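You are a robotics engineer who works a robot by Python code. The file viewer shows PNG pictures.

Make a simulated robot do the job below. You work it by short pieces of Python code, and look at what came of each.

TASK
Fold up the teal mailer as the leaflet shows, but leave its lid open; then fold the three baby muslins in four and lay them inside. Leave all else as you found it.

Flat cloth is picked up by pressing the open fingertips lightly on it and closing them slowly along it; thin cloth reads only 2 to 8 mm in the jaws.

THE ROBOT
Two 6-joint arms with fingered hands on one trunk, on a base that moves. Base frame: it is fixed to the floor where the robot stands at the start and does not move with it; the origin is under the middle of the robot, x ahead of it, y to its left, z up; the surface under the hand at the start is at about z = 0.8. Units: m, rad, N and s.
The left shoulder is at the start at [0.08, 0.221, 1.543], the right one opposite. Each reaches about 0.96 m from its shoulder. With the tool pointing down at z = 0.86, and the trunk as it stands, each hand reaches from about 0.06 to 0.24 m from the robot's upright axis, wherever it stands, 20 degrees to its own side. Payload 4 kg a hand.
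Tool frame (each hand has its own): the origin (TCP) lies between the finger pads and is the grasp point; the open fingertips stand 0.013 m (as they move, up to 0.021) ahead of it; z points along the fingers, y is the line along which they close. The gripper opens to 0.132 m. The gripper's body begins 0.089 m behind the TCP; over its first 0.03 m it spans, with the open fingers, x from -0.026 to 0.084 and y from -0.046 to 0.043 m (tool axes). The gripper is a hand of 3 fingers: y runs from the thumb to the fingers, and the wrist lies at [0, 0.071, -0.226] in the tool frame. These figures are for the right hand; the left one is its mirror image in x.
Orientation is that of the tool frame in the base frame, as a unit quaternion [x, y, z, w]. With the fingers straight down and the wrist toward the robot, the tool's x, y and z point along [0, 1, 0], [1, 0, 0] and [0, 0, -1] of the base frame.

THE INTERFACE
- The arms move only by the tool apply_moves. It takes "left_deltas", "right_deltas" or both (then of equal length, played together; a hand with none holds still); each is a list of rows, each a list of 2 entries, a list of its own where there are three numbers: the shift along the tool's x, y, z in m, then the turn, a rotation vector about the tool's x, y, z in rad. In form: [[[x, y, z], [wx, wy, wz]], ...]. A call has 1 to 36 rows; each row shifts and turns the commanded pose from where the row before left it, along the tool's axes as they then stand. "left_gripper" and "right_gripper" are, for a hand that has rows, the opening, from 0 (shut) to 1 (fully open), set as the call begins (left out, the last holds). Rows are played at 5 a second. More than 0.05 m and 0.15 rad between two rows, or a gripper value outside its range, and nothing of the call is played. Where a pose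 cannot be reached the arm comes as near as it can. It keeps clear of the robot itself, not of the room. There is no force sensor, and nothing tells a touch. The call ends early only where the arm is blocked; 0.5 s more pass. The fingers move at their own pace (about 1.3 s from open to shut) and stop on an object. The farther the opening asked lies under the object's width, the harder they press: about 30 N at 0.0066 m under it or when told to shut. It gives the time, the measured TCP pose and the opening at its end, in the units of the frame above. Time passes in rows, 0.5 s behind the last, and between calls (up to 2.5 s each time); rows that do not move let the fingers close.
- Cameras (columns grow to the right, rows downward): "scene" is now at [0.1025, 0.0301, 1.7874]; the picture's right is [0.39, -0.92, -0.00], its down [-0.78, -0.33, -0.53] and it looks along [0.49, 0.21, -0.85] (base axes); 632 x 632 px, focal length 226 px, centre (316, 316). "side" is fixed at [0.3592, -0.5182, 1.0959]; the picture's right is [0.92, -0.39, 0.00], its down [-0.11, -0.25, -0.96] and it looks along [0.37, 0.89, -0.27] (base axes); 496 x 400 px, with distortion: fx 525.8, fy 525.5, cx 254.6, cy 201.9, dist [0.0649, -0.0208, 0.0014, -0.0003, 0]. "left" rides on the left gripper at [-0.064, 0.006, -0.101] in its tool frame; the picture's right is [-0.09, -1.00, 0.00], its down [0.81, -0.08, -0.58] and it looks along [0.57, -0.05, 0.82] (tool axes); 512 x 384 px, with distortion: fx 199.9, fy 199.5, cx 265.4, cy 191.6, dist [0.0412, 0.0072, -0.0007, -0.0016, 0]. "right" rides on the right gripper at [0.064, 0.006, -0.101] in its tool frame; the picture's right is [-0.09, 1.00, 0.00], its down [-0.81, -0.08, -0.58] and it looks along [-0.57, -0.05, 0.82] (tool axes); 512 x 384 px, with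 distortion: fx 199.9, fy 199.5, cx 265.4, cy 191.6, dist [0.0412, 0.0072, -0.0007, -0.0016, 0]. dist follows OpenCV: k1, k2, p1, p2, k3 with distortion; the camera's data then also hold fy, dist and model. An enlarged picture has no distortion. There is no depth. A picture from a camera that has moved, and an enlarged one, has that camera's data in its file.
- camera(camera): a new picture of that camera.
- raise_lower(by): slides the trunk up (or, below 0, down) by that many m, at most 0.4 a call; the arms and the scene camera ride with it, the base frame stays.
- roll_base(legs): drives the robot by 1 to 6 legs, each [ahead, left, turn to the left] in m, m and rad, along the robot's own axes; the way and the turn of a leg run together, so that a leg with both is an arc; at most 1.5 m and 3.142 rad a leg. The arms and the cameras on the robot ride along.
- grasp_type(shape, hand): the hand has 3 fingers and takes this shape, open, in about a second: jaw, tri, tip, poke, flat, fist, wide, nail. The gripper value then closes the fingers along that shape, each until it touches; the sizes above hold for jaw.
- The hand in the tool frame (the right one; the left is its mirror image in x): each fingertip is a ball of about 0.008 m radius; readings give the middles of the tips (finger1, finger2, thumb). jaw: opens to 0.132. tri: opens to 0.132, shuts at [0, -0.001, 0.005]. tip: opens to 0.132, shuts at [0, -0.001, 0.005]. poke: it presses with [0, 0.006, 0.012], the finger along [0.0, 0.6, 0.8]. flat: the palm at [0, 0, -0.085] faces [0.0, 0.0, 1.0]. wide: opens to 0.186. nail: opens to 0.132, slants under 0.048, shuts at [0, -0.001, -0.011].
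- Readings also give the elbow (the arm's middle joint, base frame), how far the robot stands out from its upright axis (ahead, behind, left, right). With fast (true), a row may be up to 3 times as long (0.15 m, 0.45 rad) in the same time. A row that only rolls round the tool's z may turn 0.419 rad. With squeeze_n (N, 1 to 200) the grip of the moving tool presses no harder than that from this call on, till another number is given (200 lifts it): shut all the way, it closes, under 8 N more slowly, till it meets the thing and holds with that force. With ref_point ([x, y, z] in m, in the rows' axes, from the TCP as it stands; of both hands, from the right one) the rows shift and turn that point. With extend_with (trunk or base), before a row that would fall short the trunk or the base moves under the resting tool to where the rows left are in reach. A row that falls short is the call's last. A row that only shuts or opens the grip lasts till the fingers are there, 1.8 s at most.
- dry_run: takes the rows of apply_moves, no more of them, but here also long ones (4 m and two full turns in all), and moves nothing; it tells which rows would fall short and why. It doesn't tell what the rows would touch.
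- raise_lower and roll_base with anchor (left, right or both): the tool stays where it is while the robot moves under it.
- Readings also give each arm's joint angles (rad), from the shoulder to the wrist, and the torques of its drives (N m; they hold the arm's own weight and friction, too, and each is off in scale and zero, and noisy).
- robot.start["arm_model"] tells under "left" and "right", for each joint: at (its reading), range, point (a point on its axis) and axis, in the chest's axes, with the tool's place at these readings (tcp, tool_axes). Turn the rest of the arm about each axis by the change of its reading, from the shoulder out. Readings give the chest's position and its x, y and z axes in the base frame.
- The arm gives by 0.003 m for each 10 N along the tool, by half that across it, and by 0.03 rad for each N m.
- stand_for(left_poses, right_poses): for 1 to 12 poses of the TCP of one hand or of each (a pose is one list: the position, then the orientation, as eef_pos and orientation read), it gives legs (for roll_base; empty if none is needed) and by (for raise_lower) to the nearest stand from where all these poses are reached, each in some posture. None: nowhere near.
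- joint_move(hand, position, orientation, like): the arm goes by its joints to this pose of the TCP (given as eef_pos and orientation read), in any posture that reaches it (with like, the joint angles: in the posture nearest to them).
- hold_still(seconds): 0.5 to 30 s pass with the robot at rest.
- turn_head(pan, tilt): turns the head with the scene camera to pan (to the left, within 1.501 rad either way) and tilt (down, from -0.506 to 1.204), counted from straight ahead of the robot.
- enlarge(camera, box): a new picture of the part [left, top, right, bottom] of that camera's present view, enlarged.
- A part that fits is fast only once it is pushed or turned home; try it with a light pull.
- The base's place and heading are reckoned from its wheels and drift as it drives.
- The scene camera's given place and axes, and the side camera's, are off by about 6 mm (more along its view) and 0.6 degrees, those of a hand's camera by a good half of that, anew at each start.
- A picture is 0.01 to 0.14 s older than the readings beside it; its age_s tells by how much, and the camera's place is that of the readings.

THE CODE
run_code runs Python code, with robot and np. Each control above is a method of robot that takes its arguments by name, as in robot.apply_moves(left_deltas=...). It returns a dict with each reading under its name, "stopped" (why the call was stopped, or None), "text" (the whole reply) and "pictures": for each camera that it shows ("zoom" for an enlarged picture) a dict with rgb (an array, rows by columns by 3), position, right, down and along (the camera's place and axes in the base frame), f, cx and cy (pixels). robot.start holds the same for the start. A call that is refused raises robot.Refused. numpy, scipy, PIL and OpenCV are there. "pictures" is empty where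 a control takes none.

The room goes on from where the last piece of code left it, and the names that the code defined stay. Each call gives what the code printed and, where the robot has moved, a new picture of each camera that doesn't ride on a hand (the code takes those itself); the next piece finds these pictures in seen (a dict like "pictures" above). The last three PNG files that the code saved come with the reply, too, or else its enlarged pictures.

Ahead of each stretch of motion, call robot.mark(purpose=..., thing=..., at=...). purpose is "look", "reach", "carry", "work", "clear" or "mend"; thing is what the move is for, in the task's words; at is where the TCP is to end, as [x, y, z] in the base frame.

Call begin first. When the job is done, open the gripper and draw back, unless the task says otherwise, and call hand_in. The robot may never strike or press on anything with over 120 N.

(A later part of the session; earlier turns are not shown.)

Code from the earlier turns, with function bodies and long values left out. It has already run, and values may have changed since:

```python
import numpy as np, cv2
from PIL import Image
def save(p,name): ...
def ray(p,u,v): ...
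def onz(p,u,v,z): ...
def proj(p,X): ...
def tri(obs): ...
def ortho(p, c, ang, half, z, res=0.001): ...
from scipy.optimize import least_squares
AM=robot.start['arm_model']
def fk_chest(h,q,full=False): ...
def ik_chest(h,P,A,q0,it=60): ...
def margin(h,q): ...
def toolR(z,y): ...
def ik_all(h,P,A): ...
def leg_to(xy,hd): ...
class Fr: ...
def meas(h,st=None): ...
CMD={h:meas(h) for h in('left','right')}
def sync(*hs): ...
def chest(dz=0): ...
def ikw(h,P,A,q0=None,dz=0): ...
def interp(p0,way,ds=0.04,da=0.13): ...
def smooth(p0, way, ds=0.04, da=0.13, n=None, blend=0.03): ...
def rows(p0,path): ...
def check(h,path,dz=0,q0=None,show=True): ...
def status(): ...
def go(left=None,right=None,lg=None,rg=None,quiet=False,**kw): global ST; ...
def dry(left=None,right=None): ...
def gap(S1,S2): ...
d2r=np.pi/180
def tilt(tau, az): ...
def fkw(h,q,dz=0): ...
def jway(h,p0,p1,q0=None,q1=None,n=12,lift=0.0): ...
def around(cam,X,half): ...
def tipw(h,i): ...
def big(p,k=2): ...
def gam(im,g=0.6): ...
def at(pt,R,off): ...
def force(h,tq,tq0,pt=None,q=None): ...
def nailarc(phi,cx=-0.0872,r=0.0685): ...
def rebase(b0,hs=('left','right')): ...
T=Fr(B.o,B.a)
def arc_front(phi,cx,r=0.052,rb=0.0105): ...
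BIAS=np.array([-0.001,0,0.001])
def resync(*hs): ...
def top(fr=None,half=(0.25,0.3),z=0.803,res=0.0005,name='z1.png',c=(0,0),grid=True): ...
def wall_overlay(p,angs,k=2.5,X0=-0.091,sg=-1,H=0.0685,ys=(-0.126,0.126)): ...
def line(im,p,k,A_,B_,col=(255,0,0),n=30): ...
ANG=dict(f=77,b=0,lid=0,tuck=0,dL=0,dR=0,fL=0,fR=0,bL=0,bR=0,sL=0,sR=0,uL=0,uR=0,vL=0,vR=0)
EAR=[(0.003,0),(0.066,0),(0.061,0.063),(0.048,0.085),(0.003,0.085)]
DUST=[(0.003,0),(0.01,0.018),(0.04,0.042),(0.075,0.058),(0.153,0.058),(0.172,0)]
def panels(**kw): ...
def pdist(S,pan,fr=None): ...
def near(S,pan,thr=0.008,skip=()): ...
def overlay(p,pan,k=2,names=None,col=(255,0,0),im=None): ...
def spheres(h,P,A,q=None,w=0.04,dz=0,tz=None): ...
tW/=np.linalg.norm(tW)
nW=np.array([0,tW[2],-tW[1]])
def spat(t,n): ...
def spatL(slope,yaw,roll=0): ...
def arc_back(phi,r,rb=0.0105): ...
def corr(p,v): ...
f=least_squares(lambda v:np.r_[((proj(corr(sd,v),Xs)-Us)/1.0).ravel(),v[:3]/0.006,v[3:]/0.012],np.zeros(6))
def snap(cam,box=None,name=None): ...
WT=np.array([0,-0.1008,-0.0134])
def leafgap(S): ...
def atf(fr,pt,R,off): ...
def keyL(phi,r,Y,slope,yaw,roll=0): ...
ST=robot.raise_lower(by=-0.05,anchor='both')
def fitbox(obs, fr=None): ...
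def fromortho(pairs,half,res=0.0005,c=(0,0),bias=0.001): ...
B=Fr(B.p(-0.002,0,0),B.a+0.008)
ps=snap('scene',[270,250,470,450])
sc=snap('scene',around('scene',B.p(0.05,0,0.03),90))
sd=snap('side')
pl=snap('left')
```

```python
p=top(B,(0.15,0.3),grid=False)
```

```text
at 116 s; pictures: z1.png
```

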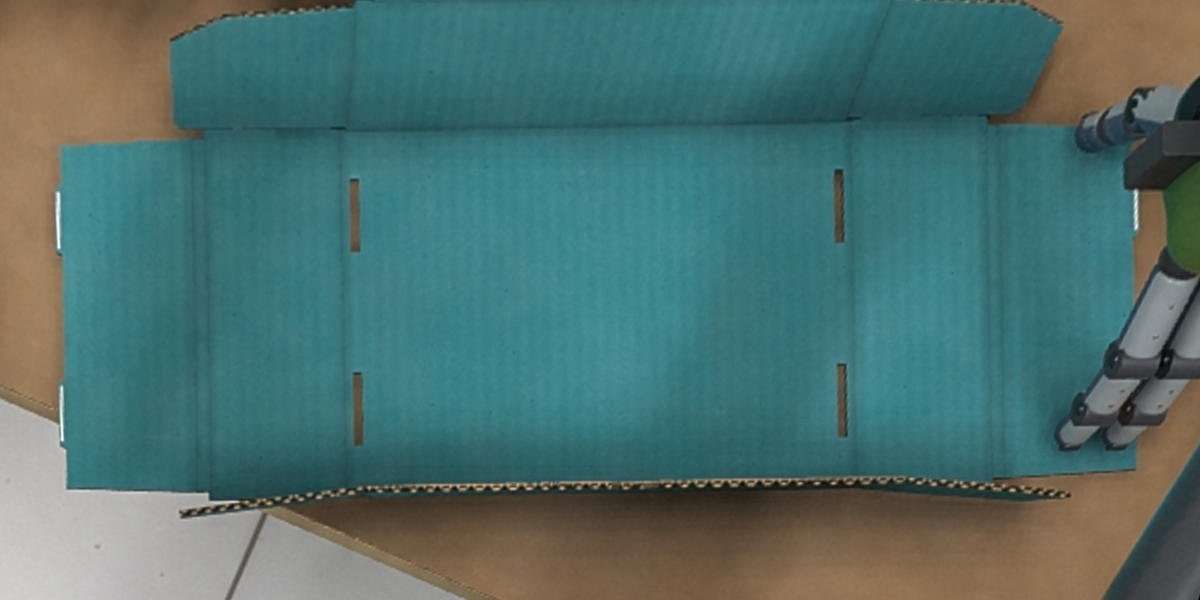

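```python
B=fromortho([((0.0485,0.121),(355,215)),((-0.0485,0.121),(358,409)),((0.0485,-0.121),(839,206)),((-0.0485,-0.121),(842,400))],(0.15,0.3))
ANG.update(fL=-10,fR=-5)
def earpt(k,s,eps,wall=None,a=0.03,r=0.06,rb=0.0105):
    sg=1 if k=='b' else -1; sy=1 if s=='L' else -1; w=(ANG[k] if wall is None else wall)*d2r
    d=np.array([sg*np.cos(w),0,np.sin(w)]); n=np.array([-sg*np.sin(w),0,np.cos(w)]); ey=np.array([0,sy,0.])
    e=ey*np.cos(eps*d2r)+n*np.sin(eps*d2r); m=n*np.cos(eps*d2r)-ey*np.sin(eps*d2r)
    return np.array([sg*0.091,sy*0.125,0.0015])+a*d+r*e-rb*m
print('tip now',B.inv(tipw('left',2)).round(4))
Rn=CMD['left'][1]; print('thumb dir',(Rn@tW)@B.R,'n',(Rn@nW)@B.R)
q=ST['left_joint angles']
for slope,yaw in((20,0),(20,15),(20,-15),(28,0)):
  print('--',slope,yaw)
  for k in 'bf':
    for eps in(-10,30,60,90,120,145):
        wall=ANG[k]+(0 if eps<0 else 6*np.cos(eps*d2r))
        P,A=at(earpt(k,'L',eps,wall),spatL(slope,yaw),WT); q,e=ikw('left',P,A,q); S=spheres('left',P,A,q,0.186)
        kw={k:wall,k+'L':eps}
        if k=='f': kw['bL']=82
        print(k,eps,earpt(k,'L',eps,wall).round(3),'e %.3f m %.2f'%(e,margin('left',q)),near(S,panels(**kw),0.012),'leaf %.3f'%leafgap(S))
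```

```text
shift [-0.0048  0.0008] 0.0182 res 0.0002 T [-0.19  -0.014  0.   ] 23.7
tip now [0.1411 0.1203 0.0391]
thumb dir [-0.1234 -0.9374 -0.3256] n [ 0.9923 -0.1194 -0.0323]
-- 20 0
b -10 [0.121 0.182 0.022] e 0.000 m 0.42 bL:-10(#2) leaf 0.175
b 30 [0.08  0.182 0.036] e 0.000 m 0.38 bL:0(#0) leaf 0.216
b 60 [0.057 0.164 0.045] e 0.000 m 0.41 bL:-0(#0) leaf 0.233
b 90 [0.047 0.136 0.052] e 0.000 m 0.49 bL:-0(#0) leaf 0.233
b 120 [0.052 0.104 0.053] e 0.000 m 0.59 bL:-0(#0) leaf 0.218
b 145 [0.066 0.082 0.048] e 0.000 m 0.65 bL:0(#0) leaf 0.196
f -10 [-0.118  0.182  0.026] e 0.000 m 0.24 fL:-2(#3) leaf 0.392
f 30 [-0.074  0.182  0.034] e 0.000 m 0.29 fL:0(#0) leaf 0.353
f 60 [-0.05   0.164  0.039] e 0.000 m 0.39 fL:0(#0) leaf 0.326
f 90 [-0.039  0.136  0.044] e 0.000 m 0.51 fL:-0(#0) leaf 0.306
f 120 [-0.044  0.104  0.046] e 0.000 m 0.64 fL:-0(#0) leaf 0.300
f 145 [-0.059  0.082  0.043] e 0.000 m 0.67 fL:-0(#0) leaf 0.304
-- 20 15
b -10 [0.121 0.182 0.022] e 0.000 m 0.67 bL:-8(#2) leaf 0.223
b 30 [0.08  0.182 0.036] e 0.000 m 0.64 bL:-1(#2) leaf 0.265
b 60 [0.057 0.164 0.045] e 0.000 m 0.69 bL:-0(#0) leaf 0.281
b 90 [0.047 0.136 0.052] e 0.000 m 0.71 bL:-0(#0) leaf 0.281
b 120 [0.052 0.104 0.053] e 0.000 m 0.72 bL:-0(#0) leaf 0.266
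b 145 [0.066 0.082 0.048] e 0.000 m 0.78 bL:-0(#0) leaf 0.244
f -10 [-0.118  0.182  0.026] e 0.000 m 0.40 fL:1(#0) leaf 0.440
f 30 [-0.074  0.182  0.034] e 0.000 m 0.50 fL:0(#0) leaf 0.401
f 60 [-0.05   0.164  0.039] e 0.000 m 0.55 fL:-0(#0) leaf 0.374
f 90 [-0.039  0.136  0.044] e 0.000 m 0.57 fL:-0(#0) leaf 0.355
f 120 [-0.044  0.104  0.046] e 0.000 m 0.56 fL:-0(#0) leaf 0.348
f 145 [-0.059  0.082  0.043] e 0.000 m 0.55 fL:-0(#0) leaf 0.352
-- 20 -15
b -10 [0.121 0.182 0.022] e 0.000 m 0.22 bL:-8(#3) leaf 0.132
b 30 [0.08  0.182 0.036] e 0.000 m 0.18 bL:-0(#0) leaf 0.173
b 60 [0.057 0.164 0.045] e 0.000 m 0.20 bL:-0(#0) leaf 0.189
b 90 [0.047 0.136 0.052] e 0.000 m 0.26 bL:-0(#0) leaf 0.190
b 120 [0.052 0.104 0.053] e 0.000 m 0.34 bL:0(#0) leaf 0.175
b 145 [0.066 0.082 0.048] e 0.000 m 0.39 bL:0(#0) leaf 0.153
f -10 [-0.118  0.182  0.026] e 0.000 m 0.10 fL:-8(#3) leaf 0.348
f 30 [-0.074  0.182  0.034] e 0.000 m 0.11 fL:1(#0) leaf 0.310
f 60 [-0.05   0.164  0.039] e 0.000 m 0.18 fL:0(#0) leaf 0.282
f 90 [-0.039  0.136  0.044] e 0.000 m 0.27 fL:-0(#0) leaf 0.263
f 120 [-0.044  0.104  0.046] e 0.000 m 0.37 fL:-0(#0) leaf 0.256
f 145 [-0.059  0.082  0.043] e 0.000 m 0.46 fL:-0(#0) dL:12(#20) leaf 0.262
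-- 28 0
b -10 [0.121 0.182 0.022] e 0.000 m 0.43 bL:-11(#2) leaf 0.180
b 30 [0.08  0.182 0.036] e 0.000 m 0.39 bL:0(#0) leaf 0.221
b 60 [0.057 0.164 0.045] e 0.000 m 0.42 bL:-0(#0) leaf 0.237
b 90 [0.047 0.136 0.052] e 0.000 m 0.50 bL:-0(#0) leaf 0.238
b 120 [0.052 0.104 0.053] e 0.000 m 0.58 bL:-0(#0) leaf 0.224
b 145 [0.066 0.082 0.048] e 0.000 m 0.64 bL:0(#0) leaf 0.202
f -10 [-0.118  0.182  0.026] e 0.000 m 0.34 fL:-3(#3) leaf 0.392
f 30 [-0.074  0.182  0.034] e 0.000 m 0.35 fL:0(#0) leaf 0.355
f 60 [-0.05   0.164  0.039] e 0.000 m 0.43 fL:0(#0) leaf 0.328
f 90 [-0.039  0.136  0.044] e 0.000 m 0.54 fL:-0(#0) leaf 0.309
f 120 [-0.044  0.104  0.046] e 0.000 m 0.57 fL:-0(#0) leaf 0.303
f 145 [-0.059  0.082  0.043] e 0.000 m 0.57 fL:-0(#0) leaf 0.307
at 116 s; pictures: none, as the robot has not moved
```

```python
def eararc(k,s,e0,e1,st=12,defl=6,**kw):
    n=int(np.ceil(abs(e1-e0)/st))
    return [earpt(k,s,e,ANG[k]+(defl*np.cos(e*d2r) if e>5 else 0)*min(1,max(e,0)/40),**kw) for e in np.linspace(e0,e1,n+1)]
RE=spatL(20,0)
way=[at([0.138,0.17,0.03],RE,WT)]+[at(p,RE,WT) for p in eararc('b','L',-5,146)]
p1=smooth(CMD['left'],way,ds=0.022,blend=0.008)
p1+= [p1[-1]]
back=[at(p,RE,WT) for p in eararc('b','L',134,98)]+[at([0.02,0.16,0.052],RE,WT)]
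p2=smooth(p1[-1],back,ds=0.03,blend=0.01)
check('left',p1+p2); print(len(p1),len(p2))
robot.mark(purpose='work',thing='back left ear of the mailer',at=p1[-1][0].tolist())
go(left=p1)
sc=snap('scene',around('scene',B.p(0.03,0.12,0.03),45))
Image.fromarray(overlay(sc,panels(b=63,bL=146),2,names=['b','bL','base','f','fL'])).save('z1.png')
robot.mark(purpose='reach',thing='front left ear of the mailer',at=p2[-1][0].tolist())
go(left=p2)
sc=snap('scene',around('scene',B.p(0.03,0.12,0.03),45))
Image.fromarray(overlay(sc,panels(b=68,bL=83),2,names=['b','bL','base','f','fL'])).save('z2.png')
```

```text
left rows 19 err 0.0000 margin 0.38 jump 0.08 q end [ 0.53 -0.26  1.78  1.22 -1.6  -0.09]
14 5
left tcp [0.1483 0.1374 0.0677] off mm [-0.7 -0.2 -0.3] rot [-0.004  0.003  0.001] w 0.186
   tips [[0.2134, 0.2095, 0.1059], [0.2137, 0.2181, 0.0832], [0.0639, 0.0804, 0.0482]] tool [[-0.0117, 0.1029, -0.0133], [0.0125, 0.1035, -0.0133], [-0.0007, -0.1026, -0.0149]]
   q [0.274, -0.145, 0.0, 1.663, 1.227, -1.353, 0.002] tq [-0.93, 7.37, -0.06, 7.0, 0.93, 0.1, -0.35]
right tcp [ 0.0031 -0.2428  0.0143] off mm [ 1.7 -0.  10.3] rot [-0.008  0.003  0.009] w 0.1311
   tips [[-0.0704, -0.2535, 0.0095], [-0.0702, -0.2294, 0.0096], [0.0779, -0.2444, 0.0098]] tool [[0.0119, 0.0733, 0.0051], [-0.0122, 0.0735, 0.0048], [0.0002, -0.0748, 0.0043]]
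   q [0.098, 0.176, 0.0, 1.592, 0.335, -1.155, 2.604] tq [-0.53, 4.82, -1.26, -0.09, -0.28, -0.21, 0.12]
t 119.6 stopped None chest [-0.0116, -0.119, 1.3727] [-0.0133, -0.1245, 0.369]
left tcp [0.1009 0.2161 0.0719] off mm [-1.1 -0.4 -0.6] rot [-0.003  0.001  0.002] w 0.186
   tips [[0.1659, 0.2883, 0.1102], [0.1663, 0.2969, 0.0876], [0.0167, 0.159, 0.0523]] tool [[-0.0117, 0.1029, -0.0133], [0.0125, 0.1035, -0.0133], [-0.0007, -0.1026, -0.0149]]
   q [0.536, -0.274, 0.0, 1.789, 1.222, -1.597, -0.091] tq [-1.05, 4.52, 0.28, 7.03, 0.91, 0.01, -0.33]
right tcp [ 0.0032 -0.2428  0.0144] off mm [ 1.8 -0.  10.4] rot [-0.006  0.004  0.009] w 0.1314
   tips [[-0.0703, -0.2535, 0.0097], [-0.0701, -0.2294, 0.0098], [0.078, -0.2444, 0.0098]] tool [[0.0119, 0.0733, 0.0051], [-0.0122, 0.0735, 0.0048], [0.0002, -0.0748, 0.0043]]
   q [0.098, 0.176, 0.0, 1.592, 0.335, -1.155, 2.606] tq [-0.69, 4.28, -1.23, 0.29, -0.27, -0.25, 0.04]
t 121.2 stopped None chest [-0.0117, -0.1191, 1.3727] [-0.0132, -0.1245, 0.369]
at 121 s; pictures: scene, side, z1.png, z2.png
```

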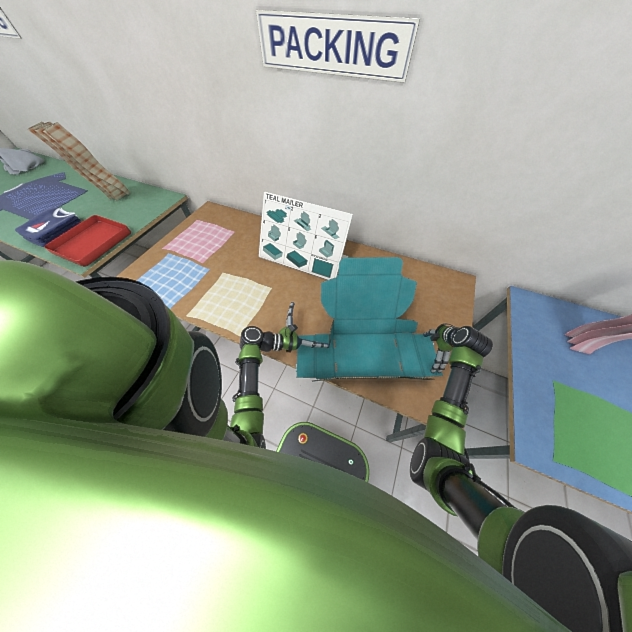

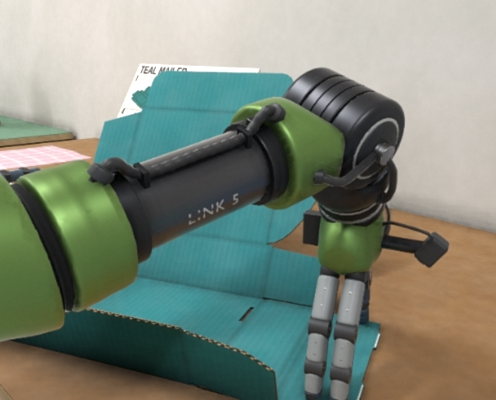

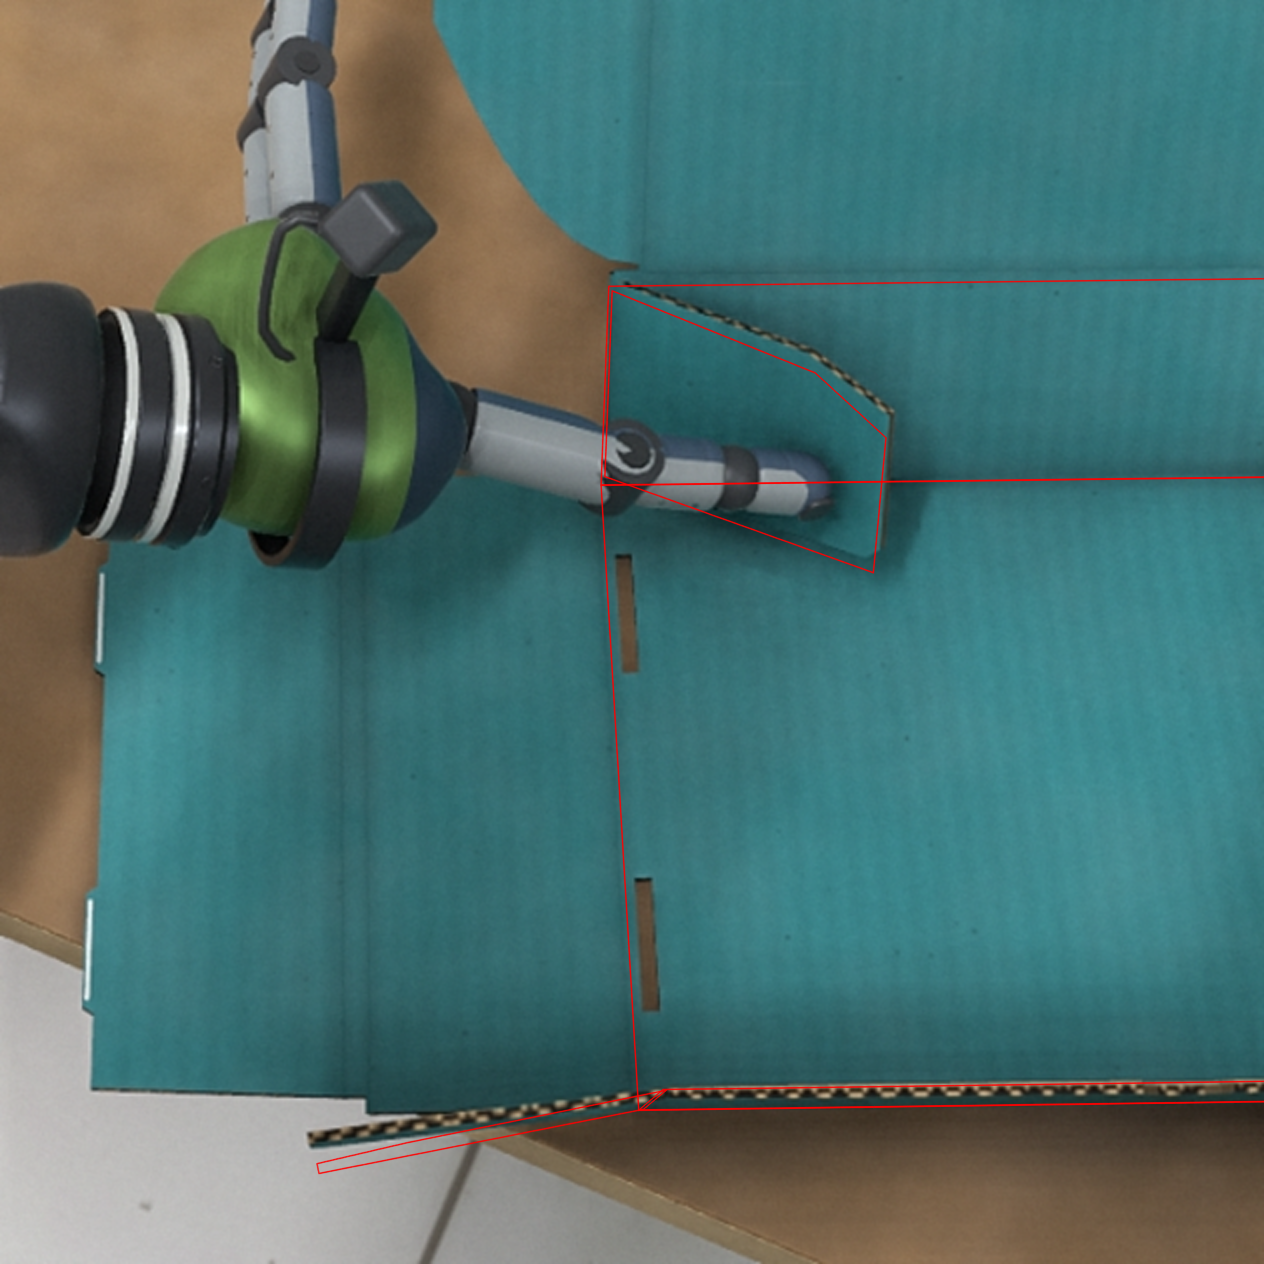

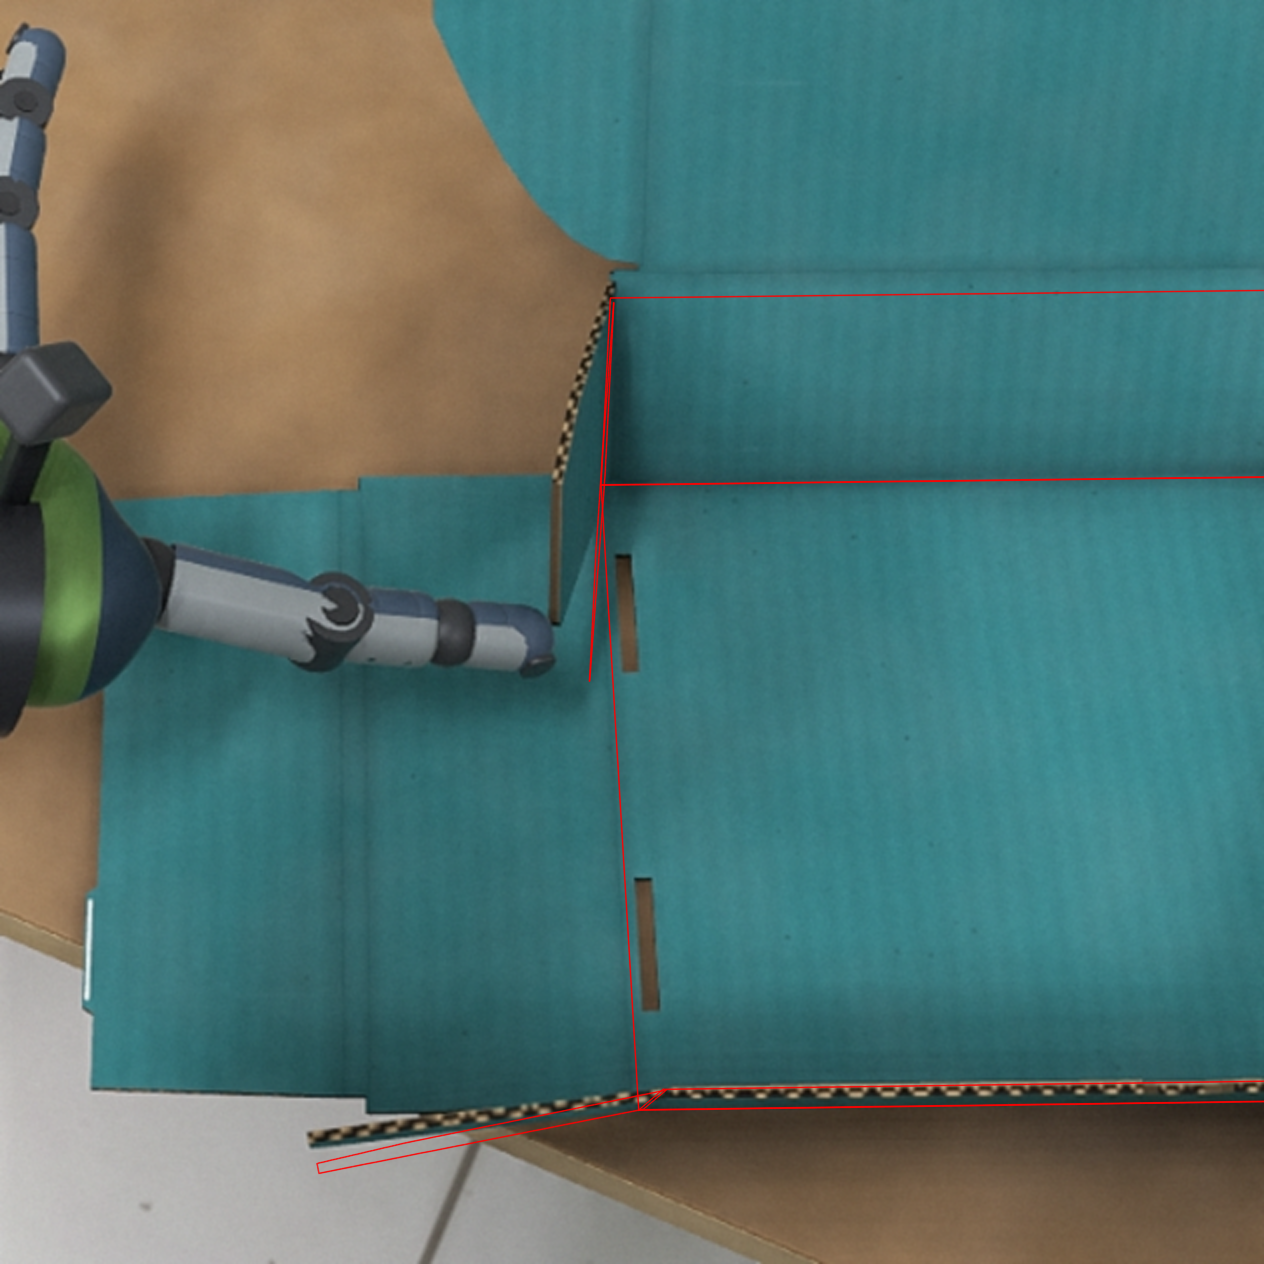

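```python
def ppt(name,a,b,**kw):
    o,u,v,_=panels(**kw)[name]; return B.p(o+a*u+b*v)
obs=[('bL',0.066,0.0,(612,284)),('bL',0.048,0.085,(556,481)),('bL',0.003,0.085,(555,623))]
f=least_squares(lambda v: np.concatenate([(proj(sc,ppt(n,a,b,b=v[0],bL=v[1]))+0.5)*2-u for n,a,b,u in obs]),[60,78]); print(f.x,f.fun.round(1))
sd=snap('side'); s2=snap('scene',around('scene',B.p(0.08,0,0.03),95))
Image.fromarray(overlay(sd,panels(b=f.x[0],bL=f.x[1]),2)).save('z1.png')
Image.fromarray(overlay(s2,panels(b=f.x[0],bL=f.x[1]),2)).save('z2.png')
```

```text
Traceback (most recent call last):
  File "code88", line 4, in <module>
    f=least_squares(lambda v: np.concatenate([(proj(sc,ppt(n,a,b,b=v[0],bL=v[1]))+0.5)*2-u for n,a,b,u in obs]),[60,78]); print(f.x,f.fun.round(1))
  File "code88", line 4, in <lambda>
    f=least_squares(lambda v: np.concatenate([(proj(sc,ppt(n,a,b,b=v[0],bL=v[1]))+0.5)*2-u for n,a,b,u in obs]),[60,78]); print(f.x,f.fun.round(1))
                                                       ~~~^^^^^^^^^^^^^^^^^^^^^^
TypeError: ppt() got multiple values for argument 'b'
at 121 s; pictures: none, as the robot has not moved
```

```python
def ppt(name,a_,b_,**kw):
    o,u,v,_=panels(**kw)[name]; return B.p(o+a_*u+b_*v)
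def fitang(p,obs,keys,k=2):
    f=least_squares(lambda v: np.concatenate([(proj(p,ppt(n,a,b,**dict(zip(keys,v))))+0.5)*k-u for n,a,b,u in obs]),[float(ANG[x]) or 60. for x in keys]); print(dict(zip(keys,f.x.round(1))),f.fun.round(1)); return dict(zip(keys,f.x))
obs=[('bL',0.066,0.0,(612,284)),('bL',0.048,0.085,(556,481)),('bL',0.003,0.085,(555,623))]
a=fitang(sc,obs,['b','bL'])
sd=snap('side'); s2=snap('scene',around('scene',B.p(0.08,0,0.03),95))
Image.fromarray(overlay(sd,panels(**a),2)).save('z1.png')
Image.fromarray(overlay(s2,panels(**a),2)).save('z2.png')
```

```text
{'b': np.float64(57.0), 'bL': np.float64(76.4)} [-2.3 -5.7  0.8 -2.  -1.2  4.9]
at 121 s; pictures: z1.png, z2.png
```

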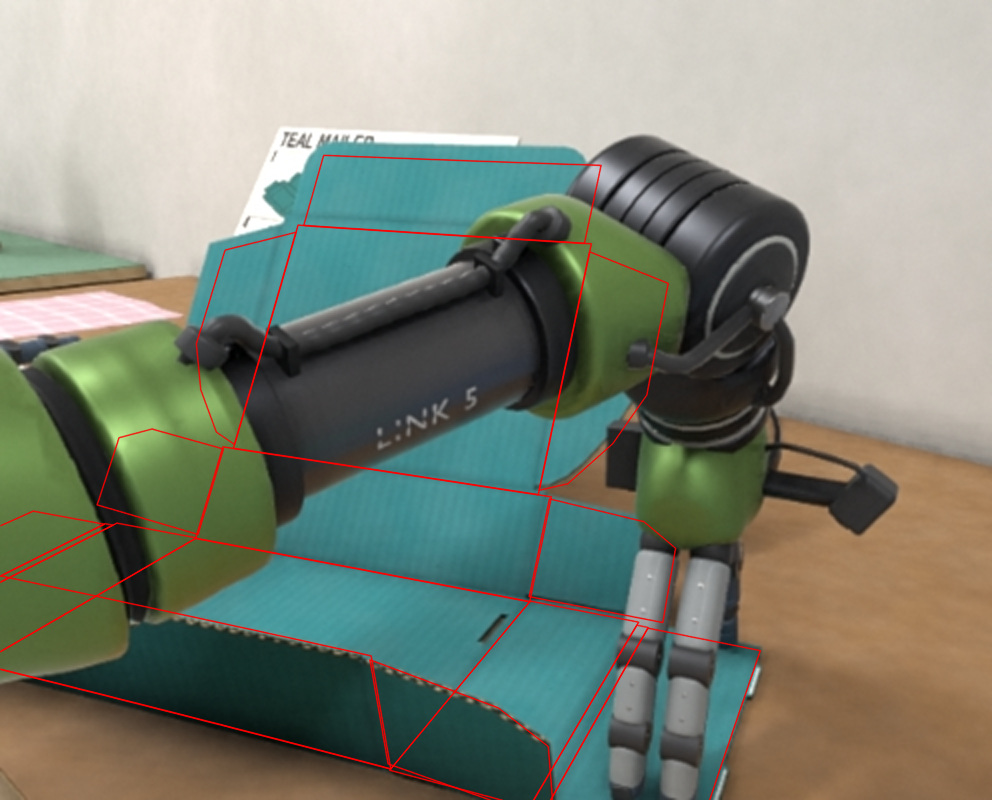

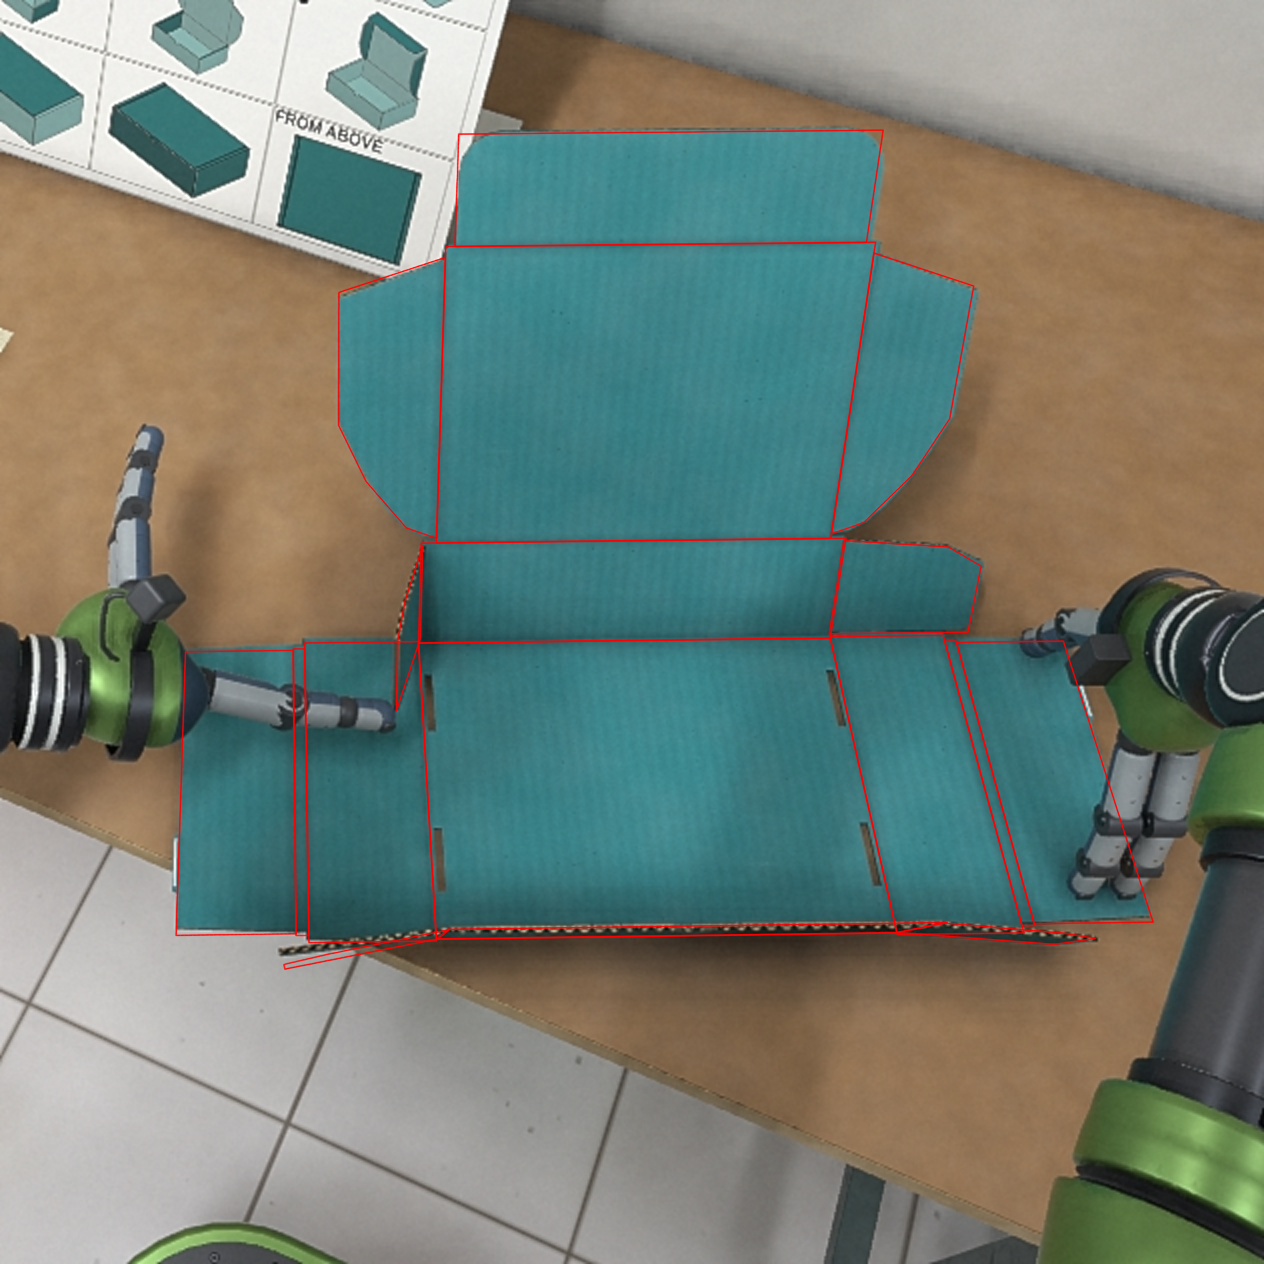

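```python
ANG.update(b=57,bL=76,fL=-6)
arcF=eararc('f','L',0,152,defl=2,a=0.02,r=0.065)
way=[at(p,RE,WT) for p in [[-0.03,0.205,0.04],[-0.085,0.234,0.028],[-0.123,0.232,0.022],[-0.125,0.198,0.02]]+arcF]
p1=smooth(CMD['left'],way,ds=0.028,blend=0.008); p1+=[p1[-1]]
qs=check('left',p1)
for (P,A),q in zip(p1,qs):
    t=B.inv(P+A@WT); S=spheres('left',P,A,q,0.186); print(t.round(3),near(S,panels(),0.008))
```

```text
left rows 17 err 0.0000 margin 0.01 jump 0.13 q end [ 0.15 -0.44  1.84  1.26 -1.2  -0.07]
[0.01  0.169 0.05 ] 
[-0.009  0.186  0.045] 
[-0.028  0.203  0.04 ] 
[-0.051  0.216  0.036] 
[-0.073  0.228  0.031] 
[-0.098  0.233  0.026] 
[-0.122  0.228  0.022] 
[-0.124  0.202  0.02 ] 
[-0.102  0.191  0.02 ] fL:-10(#2)
[-0.077  0.188  0.025] 
[-0.054  0.175  0.03 ] 
[-0.039  0.155  0.033] 
[-0.032  0.13   0.036] 
[-0.036  0.104  0.036] 
[-0.049  0.082  0.033] 
[-0.058  0.073  0.031] 
[-0.058  0.073  0.031]
at 121 s; pictures: none, as the robot has not moved
```

```python
RE2=spatL(20,14)
way=[at([-0.03,0.205,0.04],spatL(20,8),WT)]+[at(p,RE2,WT) for p in [[-0.085,0.234,0.028],[-0.121,0.232,0.022],[-0.123,0.198,0.02]]+arcF]
p1=smooth(CMD['left'],way,ds=0.028,blend=0.008); p1+=[p1[-1]]
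qs=check('left',p1)
S=spheres('left',*p1[-1],qs[-1],0.186); print(near(S,panels(fL=152,f=75),0.015))
robot.mark(purpose='work',thing='front left ear of the mailer',at=p1[-1][0].tolist())
go(left=p1)
sc=snap('scene',around('scene',B.p(-0.02,0.12,0.03),45))
Image.fromarray(overlay(sc,panels(f=75,fL=152),2,names=['b','bL','base','f','fL'])).save('z1.png')
```

```text
left rows 17 err 0.0000 margin 0.08 jump 0.23 q end [-0.04 -0.57  1.91  1.31 -0.78 -0.09]
f:11(#5) fL:0(#0)
left tcp [0.057  0.257  0.0656] off mm [ 48.3 112.2   7.5] rot [-0.014  0.043 -0.125] w 0.186
   tips [[0.1139, 0.3346, 0.1061], [0.1143, 0.3432, 0.0835], [-0.0212, 0.1927, 0.043]] tool [[-0.0117, 0.1029, -0.0133], [0.0125, 0.1035, -0.0133], [-0.0007, -0.1026, -0.0149]]
   q [0.712, -0.415, 0.0, 1.859, 1.216, -1.642, -0.222] tq [-0.88, 1.34, 0.46, 6.75, 0.87, -0.02, -0.31]
right tcp [ 0.0031 -0.2428  0.0142] off mm [ 1.7 -0.  10.2] rot [-0.007  0.006  0.007] w 0.1311
   tips [[-0.0704, -0.2534, 0.0096], [-0.0702, -0.2293, 0.0097], [0.0779, -0.2445, 0.0095]] tool [[0.0119, 0.0733, 0.0051], [-0.0122, 0.0735, 0.0048], [0.0002, -0.0748, 0.0043]]
   q [0.096, 0.176, 0.0, 1.592, 0.332, -1.155, 2.608] tq [-0.48, 4.64, -1.42, 0.67, -0.04, -0.17, 0.12]
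t 122.4 stopped None chest [-0.0118, -0.1193, 1.3727] [-0.0132, -0.1245, 0.369]
at 122 s; pictures: scene, side, z1.png
```

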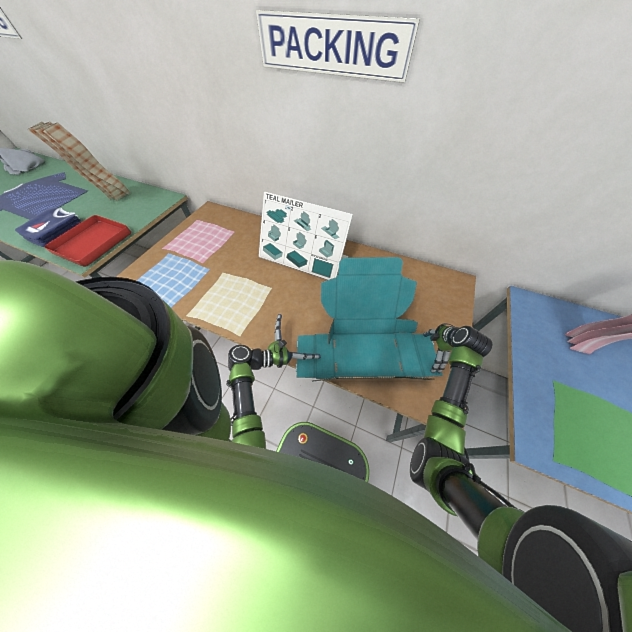

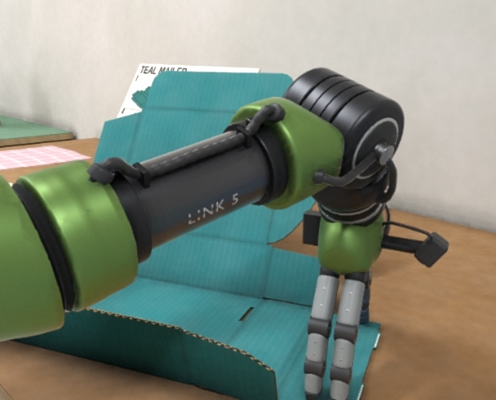

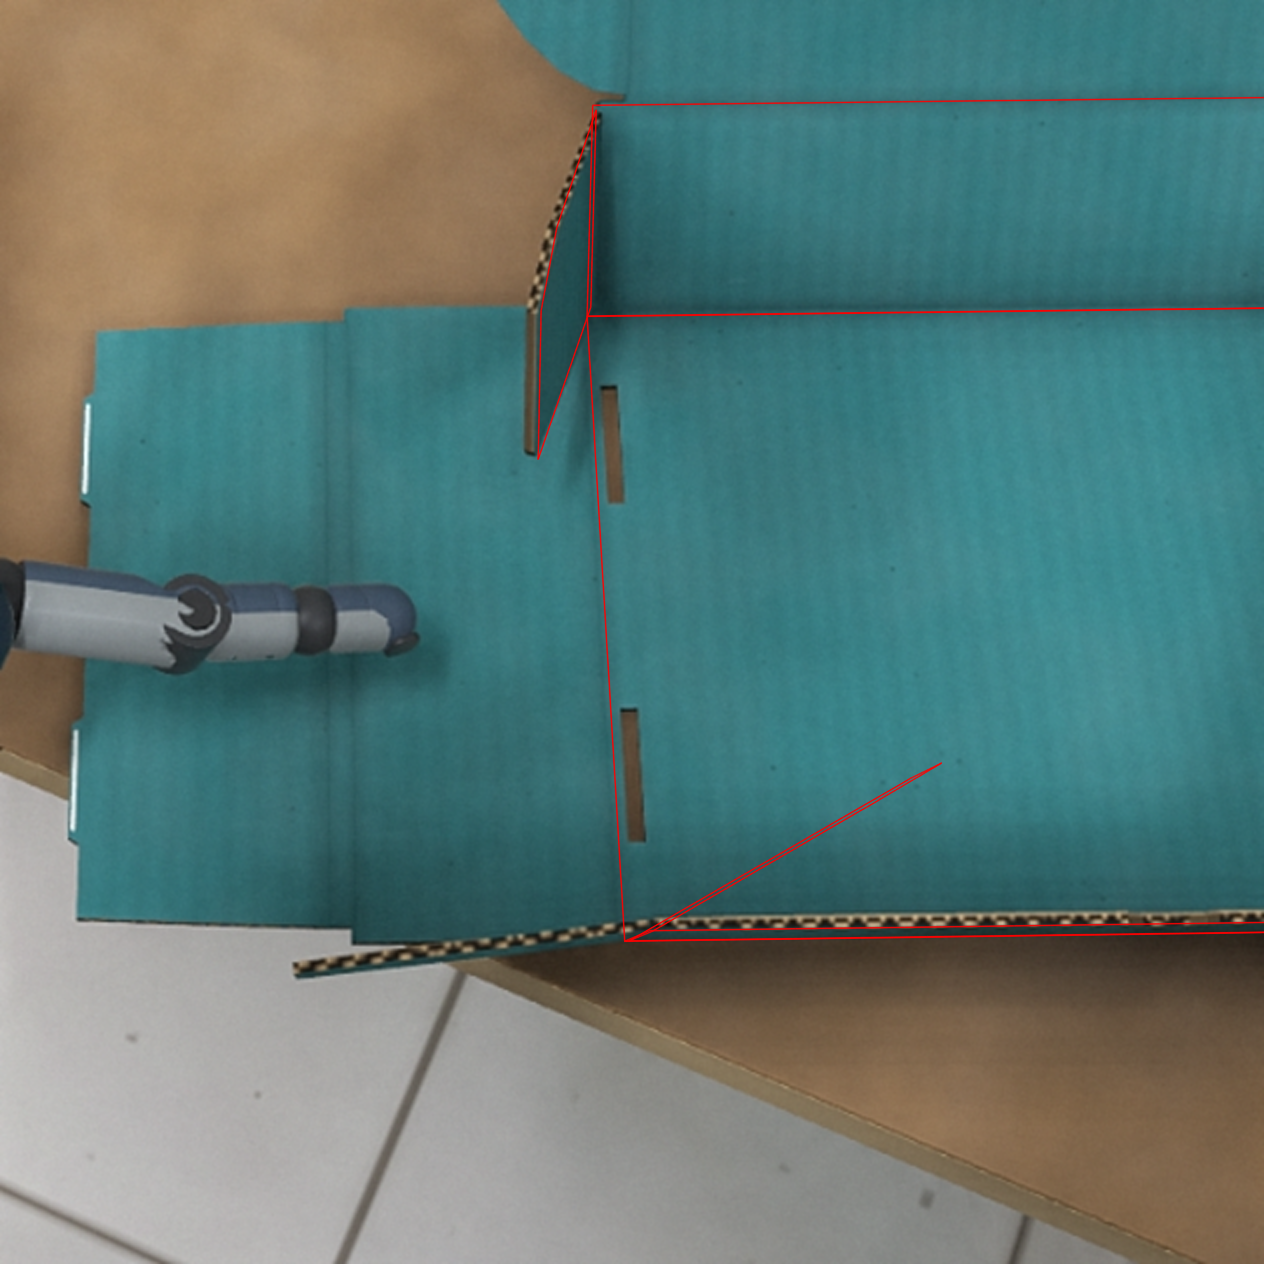

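```python
print(ST['text'])
for h in('left','right'):
    print([(j['range'],j['at']) for j in AM[h]['joints']] if 'joints' in AM[h] else AM[h])
print(np.array(qs).round(2))
```

```text
t: 122.4
left_eef_pos: [0.3068, 0.2636, 0.8656]
left_orientation: [0.062, 0.778, 0.117, 0.614]
left_grip_width: 0.186
left_shape: wide
left_fingertips: [[-0.0117, 0.1029, -0.0133], [0.0125, 0.1035, -0.0133], [-0.0007, -0.1026, -0.0149]]
left_joint angles: [0.712, -0.415, 0.0, 1.859, 1.216, -1.642, -0.222]
left_joint torques: [-0.88, 1.34, 0.46, 6.75, 0.87, -0.02, -0.31]
left_elbow: [-0.072, 0.012, 1.014]
left hand out of reach, approached as far as the arm can: row 3 (row 3: the arm would meet the robot's body; short by 0.008 m and 0.017 rad)
right_eef_pos: [0.6235, -0.1268, 0.8142]
right_orientation: [0.921, -0.39, 0.002, 0.004]
right_grip_width: 0.1311
right_shape: jaw
right_fingertips: [[0.0119, 0.0733, 0.0051], [-0.0122, 0.0735, 0.0048], [0.0002, -0.0748, 0.0043]]
right_joint angles: [0.096, 0.176, 0.0, 1.592, 0.332, -1.155, 2.608]
right_joint torques: [-0.48, 4.64, -1.42, 0.67, -0.04, -0.17, 0.12]
right_elbow: [0.243, -0.268, 1.01]
left joints allow a turn about the tool's z of: [0.0, -1.047]
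trunk travel left (down, up): [-0.626, 0.214]
robot x, y, heading: [-0.0132, -0.1245, 0.369]
stands out: [0.67, 0.29, 0.42, 0.32]
chest position: [-0.0118, -0.1193, 1.3727]
chest axes: [[0.9315, 0.3638, 0.0002], [-0.3638, 0.9315, -0.0006], [-0.0004, 0.0005, 1.0]]
head pan, tilt: [0.403, 1.004]
{'at': [0.35901, 0.5887, 0.0, 0.71611, -0.24784, -1.95686, -0.37577], 'range': [[-1.8675, 1.8675], [-1.15192, 2.16421], [0.0, 0.0], [0.03491, 2.56563], [-2.86234, 2.86234], [-2.00713, 2.00713], [-3.00197, 3.00197]], 'point': [[0.0748, 0.2194, 0.1042], [0.0751, 0.2195, 0.0006], [0.1339, 0.2415, -0.0928], [0.3005, 0.304, -0.2894], [0.3903, 0.3376, -0.3545], [0.6005, 0.4166, -0.4149], [0.5558, 0.4168, -0.4687]], 'axis': [[-0.0032, -0.0009, 1.0], [0.3514, -0.9362, 0.0003], [0.0, 0.0, 0.0], [0.3514, -0.9362, 0.0003], [-0.9041, -0.3393, 0.2596], [0.2811, -0.9301, -0.2366], [0.6385, -0.0028, 0.7696]], 'slides': [False, False, False, False, False, False, False], 'tcp': [0.5311, 0.4172, -0.6409], 'tool_axes': [[0.0015, 1.0, 0.0024], [1.0, -0.0016, 0.0056], [0.0056, 0.0024, -1.0]]}
{'at': [-0.2255, 0.53913, 0.0, 0.8018, 0.16005, -2.01865, 0.24417], 'range': [[-1.8675, 1.8675], [-1.15192, 2.16421], [0.0, 0.0], [0.03491, 2.56563], [-2.86234, 2.86234], [-2.00713, 2.00713], [-3.00197, 3.00197]], 'point': [[0.0748, -0.2223, 0.1038], [0.0751, -0.2222, 0.0002], [0.1317, -0.2092, -0.0962], [0.2954, -0.1716, -0.3014], [0.3911, -0.1497, -0.363], [0.612, -0.099, -0.4152], [0.5673, -0.0989, -0.4691]], 'axis': [[0.0032, 0.0009, -1.0], [0.2236, -0.9747, -0.0001], [0.0, 0.0, 0.0], [0.2236, -0.9747, -0.0001], [0.9498, 0.2179, -0.2246], [0.1858, -0.9702, -0.1554], [-0.6383, 0.0011, -0.7698]], 'slides': [False, False, False, False, False, False, False], 'tcp': [0.5426, -0.0987, -0.6412], 'tool_axes': [[0.0003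, 1.0, 0.0012], [1.0, -0.0003, 0.0059], [0.0059, 0.0012, -1.0]]}
[[ 0.57 -0.3   0.    1.8   1.22 -1.6  -0.11]
 [ 0.64 -0.36  0.    1.84  1.22 -1.62 -0.17]
 [ 0.73 -0.42  0.    1.86  1.21 -1.64 -0.23]
 [ 0.83 -0.48  0.    1.89  1.2  -1.68 -0.3 ]
 [ 0.95 -0.54  0.    1.9   1.17 -1.74 -0.38]
 [ 1.11 -0.59  0.    1.91  1.13 -1.83 -0.48]
 [ 1.24 -0.63  0.    1.92  1.06 -1.92 -0.58]
 [ 1.19 -0.68  0.    1.93  1.07 -1.86 -0.59]
 [ 0.96 -0.69  0.    1.92  1.17 -1.66 -0.5 ]
 [ 0.83 -0.64  0.    1.92  1.21 -1.56 -0.41]
 [ 0.69 -0.6   0.    1.91  1.24 -1.45 -0.33]
 [ 0.54 -0.56  0.    1.91  1.27 -1.32 -0.25]
 [ 0.37 -0.55  0.    1.91  1.28 -1.17 -0.19]
 [ 0.21 -0.55  0.    1.91  1.29 -1.01 -0.14]
 [ 0.04 -0.56  0.    1.91  1.3  -0.86 -0.1 ]
 [-0.04 -0.57  0.    1.91  1.31 -0.78 -0.09]
 [-0.04 -0.57  0.    1.91  1.31 -0.78 -0.09]]
at 122 s; pictures: none, as the robot has not moved
```

```python
CMD['left']=(meas('left')[0]-T.R@BIAS,meas('left')[1]); print(BIAS)
TJ=np.array([0,-0.0748,0.0043])
def elb(h,q):
    _,_,pts,_=fk_chest(h,q,True); return pts[3]
print(elb('left',np.array(ST['left_joint angles'])))
def evalp(h,poses,dz=0,sh=(0,0)):
    q=np.array(ST[h+'_joint angles']); p0=CMD[h]; out=[]
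    d=T.R@np.array([sh[0],sh[1],0])
    for nm,p in poses:
        mm=9;ee=9;er=0
        for P,A in interp(p0,[p],0.05,0.2):
            q,e=ikw(h,P-d,A,q,dz); mm=min(mm,margin(h,q)); er=max(er,e); ee=min(ee,np.hypot(*elb(h,q)[:2]))
        out.append('%s m%.2f el%.2f%s'%(nm,mm,ee,' ERR%.3f'%er if er>0.002 else '')); p0=p
    return ' | '.join(out)
LP=[('e0',at([-0.121,0.232,0.022],RE2,WT)),('e1',at(arcF[-1],RE2,WT)),('hold',at([0.005,0.19,0.015],tilt(0,180),[0,0,0])),('hook',at([-0.075,0.255,-0.012],tilt(70,-90),TJ)),('push',at([0,0.128,0.045],tilt(88,-90),TJ)),('pinch',at([0,0.123,0.04],tilt(0,-90),[0,0,0]))]
RP=[('b0',at([0.135,-0.19,0.025],tilt(65,90),TJ)),('b1',at([0.07,-0.08,0.045],tilt(65,90),TJ)),('f0',at([-0.121,-0.23,0.022],tilt(65,90),TJ)),('f1',at([-0.058,-0.07,0.03],tilt(65,90),TJ)),('hold',at([0.0,-0.04,0.015],tilt(0,170),[0,0,0])),('hook',at([0,-0.255,0.012],tilt(70,90),TJ)),('push',at([0,-0.128,0.045],tilt(88,90),TJ)),('pinch',at([0,-0.123,0.04],tilt(0,90),[0,0,0]))]
for dz,sh in((0,(0,0)),(0.1,(0,0)),(0.17,(0,0)),(0,(-0.1,0)),(0.08,(-0.1,0)),(0.05,(-0.1,0.08)),(0.1,(0,0.1))):
    print(dz,sh); print('  L',evalp('left',LP,dz,sh)); print('  R',evalp('right',RP,dz,sh))
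```

```text
[-0.001  0.     0.001]
[-0.0119  0.1437 -0.3582]
0 (0, 0)
  L e0 m0.04 el0.04 | e1 m0.36 el0.07 | hold m0.00 el0.23 ERR0.228 | hook m0.00 el0.19 ERR0.396 | push m0.00 el0.22 ERR0.453 | pinch m0.00 el0.28 ERR0.560
  R b0 m0.00 el0.31 ERR0.322 | b1 m0.00 el0.44 ERR0.339 | f0 m0.00 el0.38 ERR0.332 | f1 m0.00 el0.34 ERR0.349 | hold m0.00 el0.24 ERR0.319 | hook m0.00 el0.25 ERR0.266 | push m0.00 el0.50 ERR0.254 | pinch m0.00 el0.46 ERR1.208
0.1 (0, 0)
  L e0 m0.18 el0.08 | e1 m0.45 el0.09 | hold m0.00 el0.11 ERR1.307 | hook m0.00 el0.14 ERR1.349 | push m0.00 el0.45 ERR1.084 | pinch m0.00 el0.33 ERR1.359
  R b0 m0.00 el0.32 ERR0.307 | b1 m0.00 el0.43 ERR0.333 | f0 m0.00 el0.45 ERR1.347 | f1 m0.00 el0.52 ERR1.399 | hold m0.00 el0.40 ERR1.481 | hook m0.00 el0.27 ERR1.215 | push m0.00 el0.47 ERR0.033 | pinch m0.00 el0.47 ERR1.447
0.17 (0, 0)
  L e0 m0.31 el0.13 | e1 m0.53 el0.13 | hold m0.00 el0.11 ERR1.354 | hook m0.00 el0.14 ERR1.415 | push m0.00 el0.48 ERR1.171 | pinch m0.00 el0.33 ERR1.441
  R b0 m0.00 el0.35 ERR0.343 | b1 m0.00 el0.43 ERR0.335 | f0 m0.00 el0.44 ERR0.306 | f1 m0.00 el0.47 ERR1.377 | hold m0.00 el0.39 ERR1.537 | hook m0.00 el0.42 ERR1.513 | push m0.00 el0.50 ERR1.349 | pinch m0.00 el0.46 ERR1.461
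0 (-0.1, 0)
  L e0 m0.52 el0.13 | e1 m0.66 el0.16 | hold m0.00 el0.23 ERR0.212 | hook m0.00 el0.26 ERR0.436 | push m0.00 el0.30 ERR0.453 | pinch m0.00 el0.35 ERR0.603
  R b0 m0.00 el0.39 ERR0.348 | b1 m0.00 el0.45 ERR0.338 | f0 m0.00 el0.43 ERR0.903 | f1 m0.00 el0.37 ERR0.940 | hold m0.00 el0.30 ERR1.003 | hook m0.00 el0.31 ERR0.992 | push m0.00 el0.42 ERR0.882 | pinch m0.00 el0.36 ERR0.953
0.08 (-0.1, 0)
  L e0 m0.59 el0.14 | e1 m0.75 el0.17 | hold m0.19 el0.23 | hook m0.00 el0.20 ERR0.275 | push m0.00 el0.21 ERR0.388 | pinch m0.00 el0.24 ERR0.317
  R b0 m0.00 el0.42 ERR0.358 | b1 m0.00 el0.44 ERR0.344 | f0 m0.00 el0.45 ERR0.304 | f1 m0.00 el0.47 ERR0.279 | hold m0.00 el0.28 ERR1.455 | hook m0.00 el0.30 ERR0.107 | push m0.00 el0.49 ERR0.101 | pinch m0.00 el0.42 ERR0.882
0.05 (-0.1, 0.08)
  L e0 m0.60 el0.19 | e1 m0.66 el0.23 | hold m0.26 el0.23 | hook m0.00 el0.20 ERR0.273 | push m0.00 el0.21 ERR0.372 | pinch m0.00 el0.24 ERR0.300
  R b0 m0.00 el0.43 ERR0.334 | b1 m0.00 el0.47 ERR0.318 | f0 m0.00 el0.47 ERR0.277 | f1 m0.00 el0.39 ERR0.986 | hold m0.00 el0.33 ERR1.057 | hook m0.00 el0.34 ERR1.046 | push m0.00 el0.44 ERR0.935 | pinch m0.00 el0.38 ERR1.001
0.1 (0, 0.1)
  L e0 m0.47 el0.17 | e1 m0.52 el0.28 | hold m0.00 el0.07 ERR1.313 | hook m0.00 el0.13 ERR1.268 | push m0.00 el0.27 ERR1.214 | pinch m0.00 el0.27 ERR1.300
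  R b0 m0.00 el0.35 ERR0.296 | b1 m0.00 el0.49 ERR0.308 | f0 m0.00 el0.45 ERR0.252 | f1 m0.00 el0.36 ERR0.270 | hold m0.00 el0.24 ERR0.244 | hook m0.00 el0.26 ERR0.215 | push m0.00 el0.44 ERR0.214 | pinch m0.00 el0.33 ERR0.393
at 122 s; pictures: none, as the robot has not moved
```

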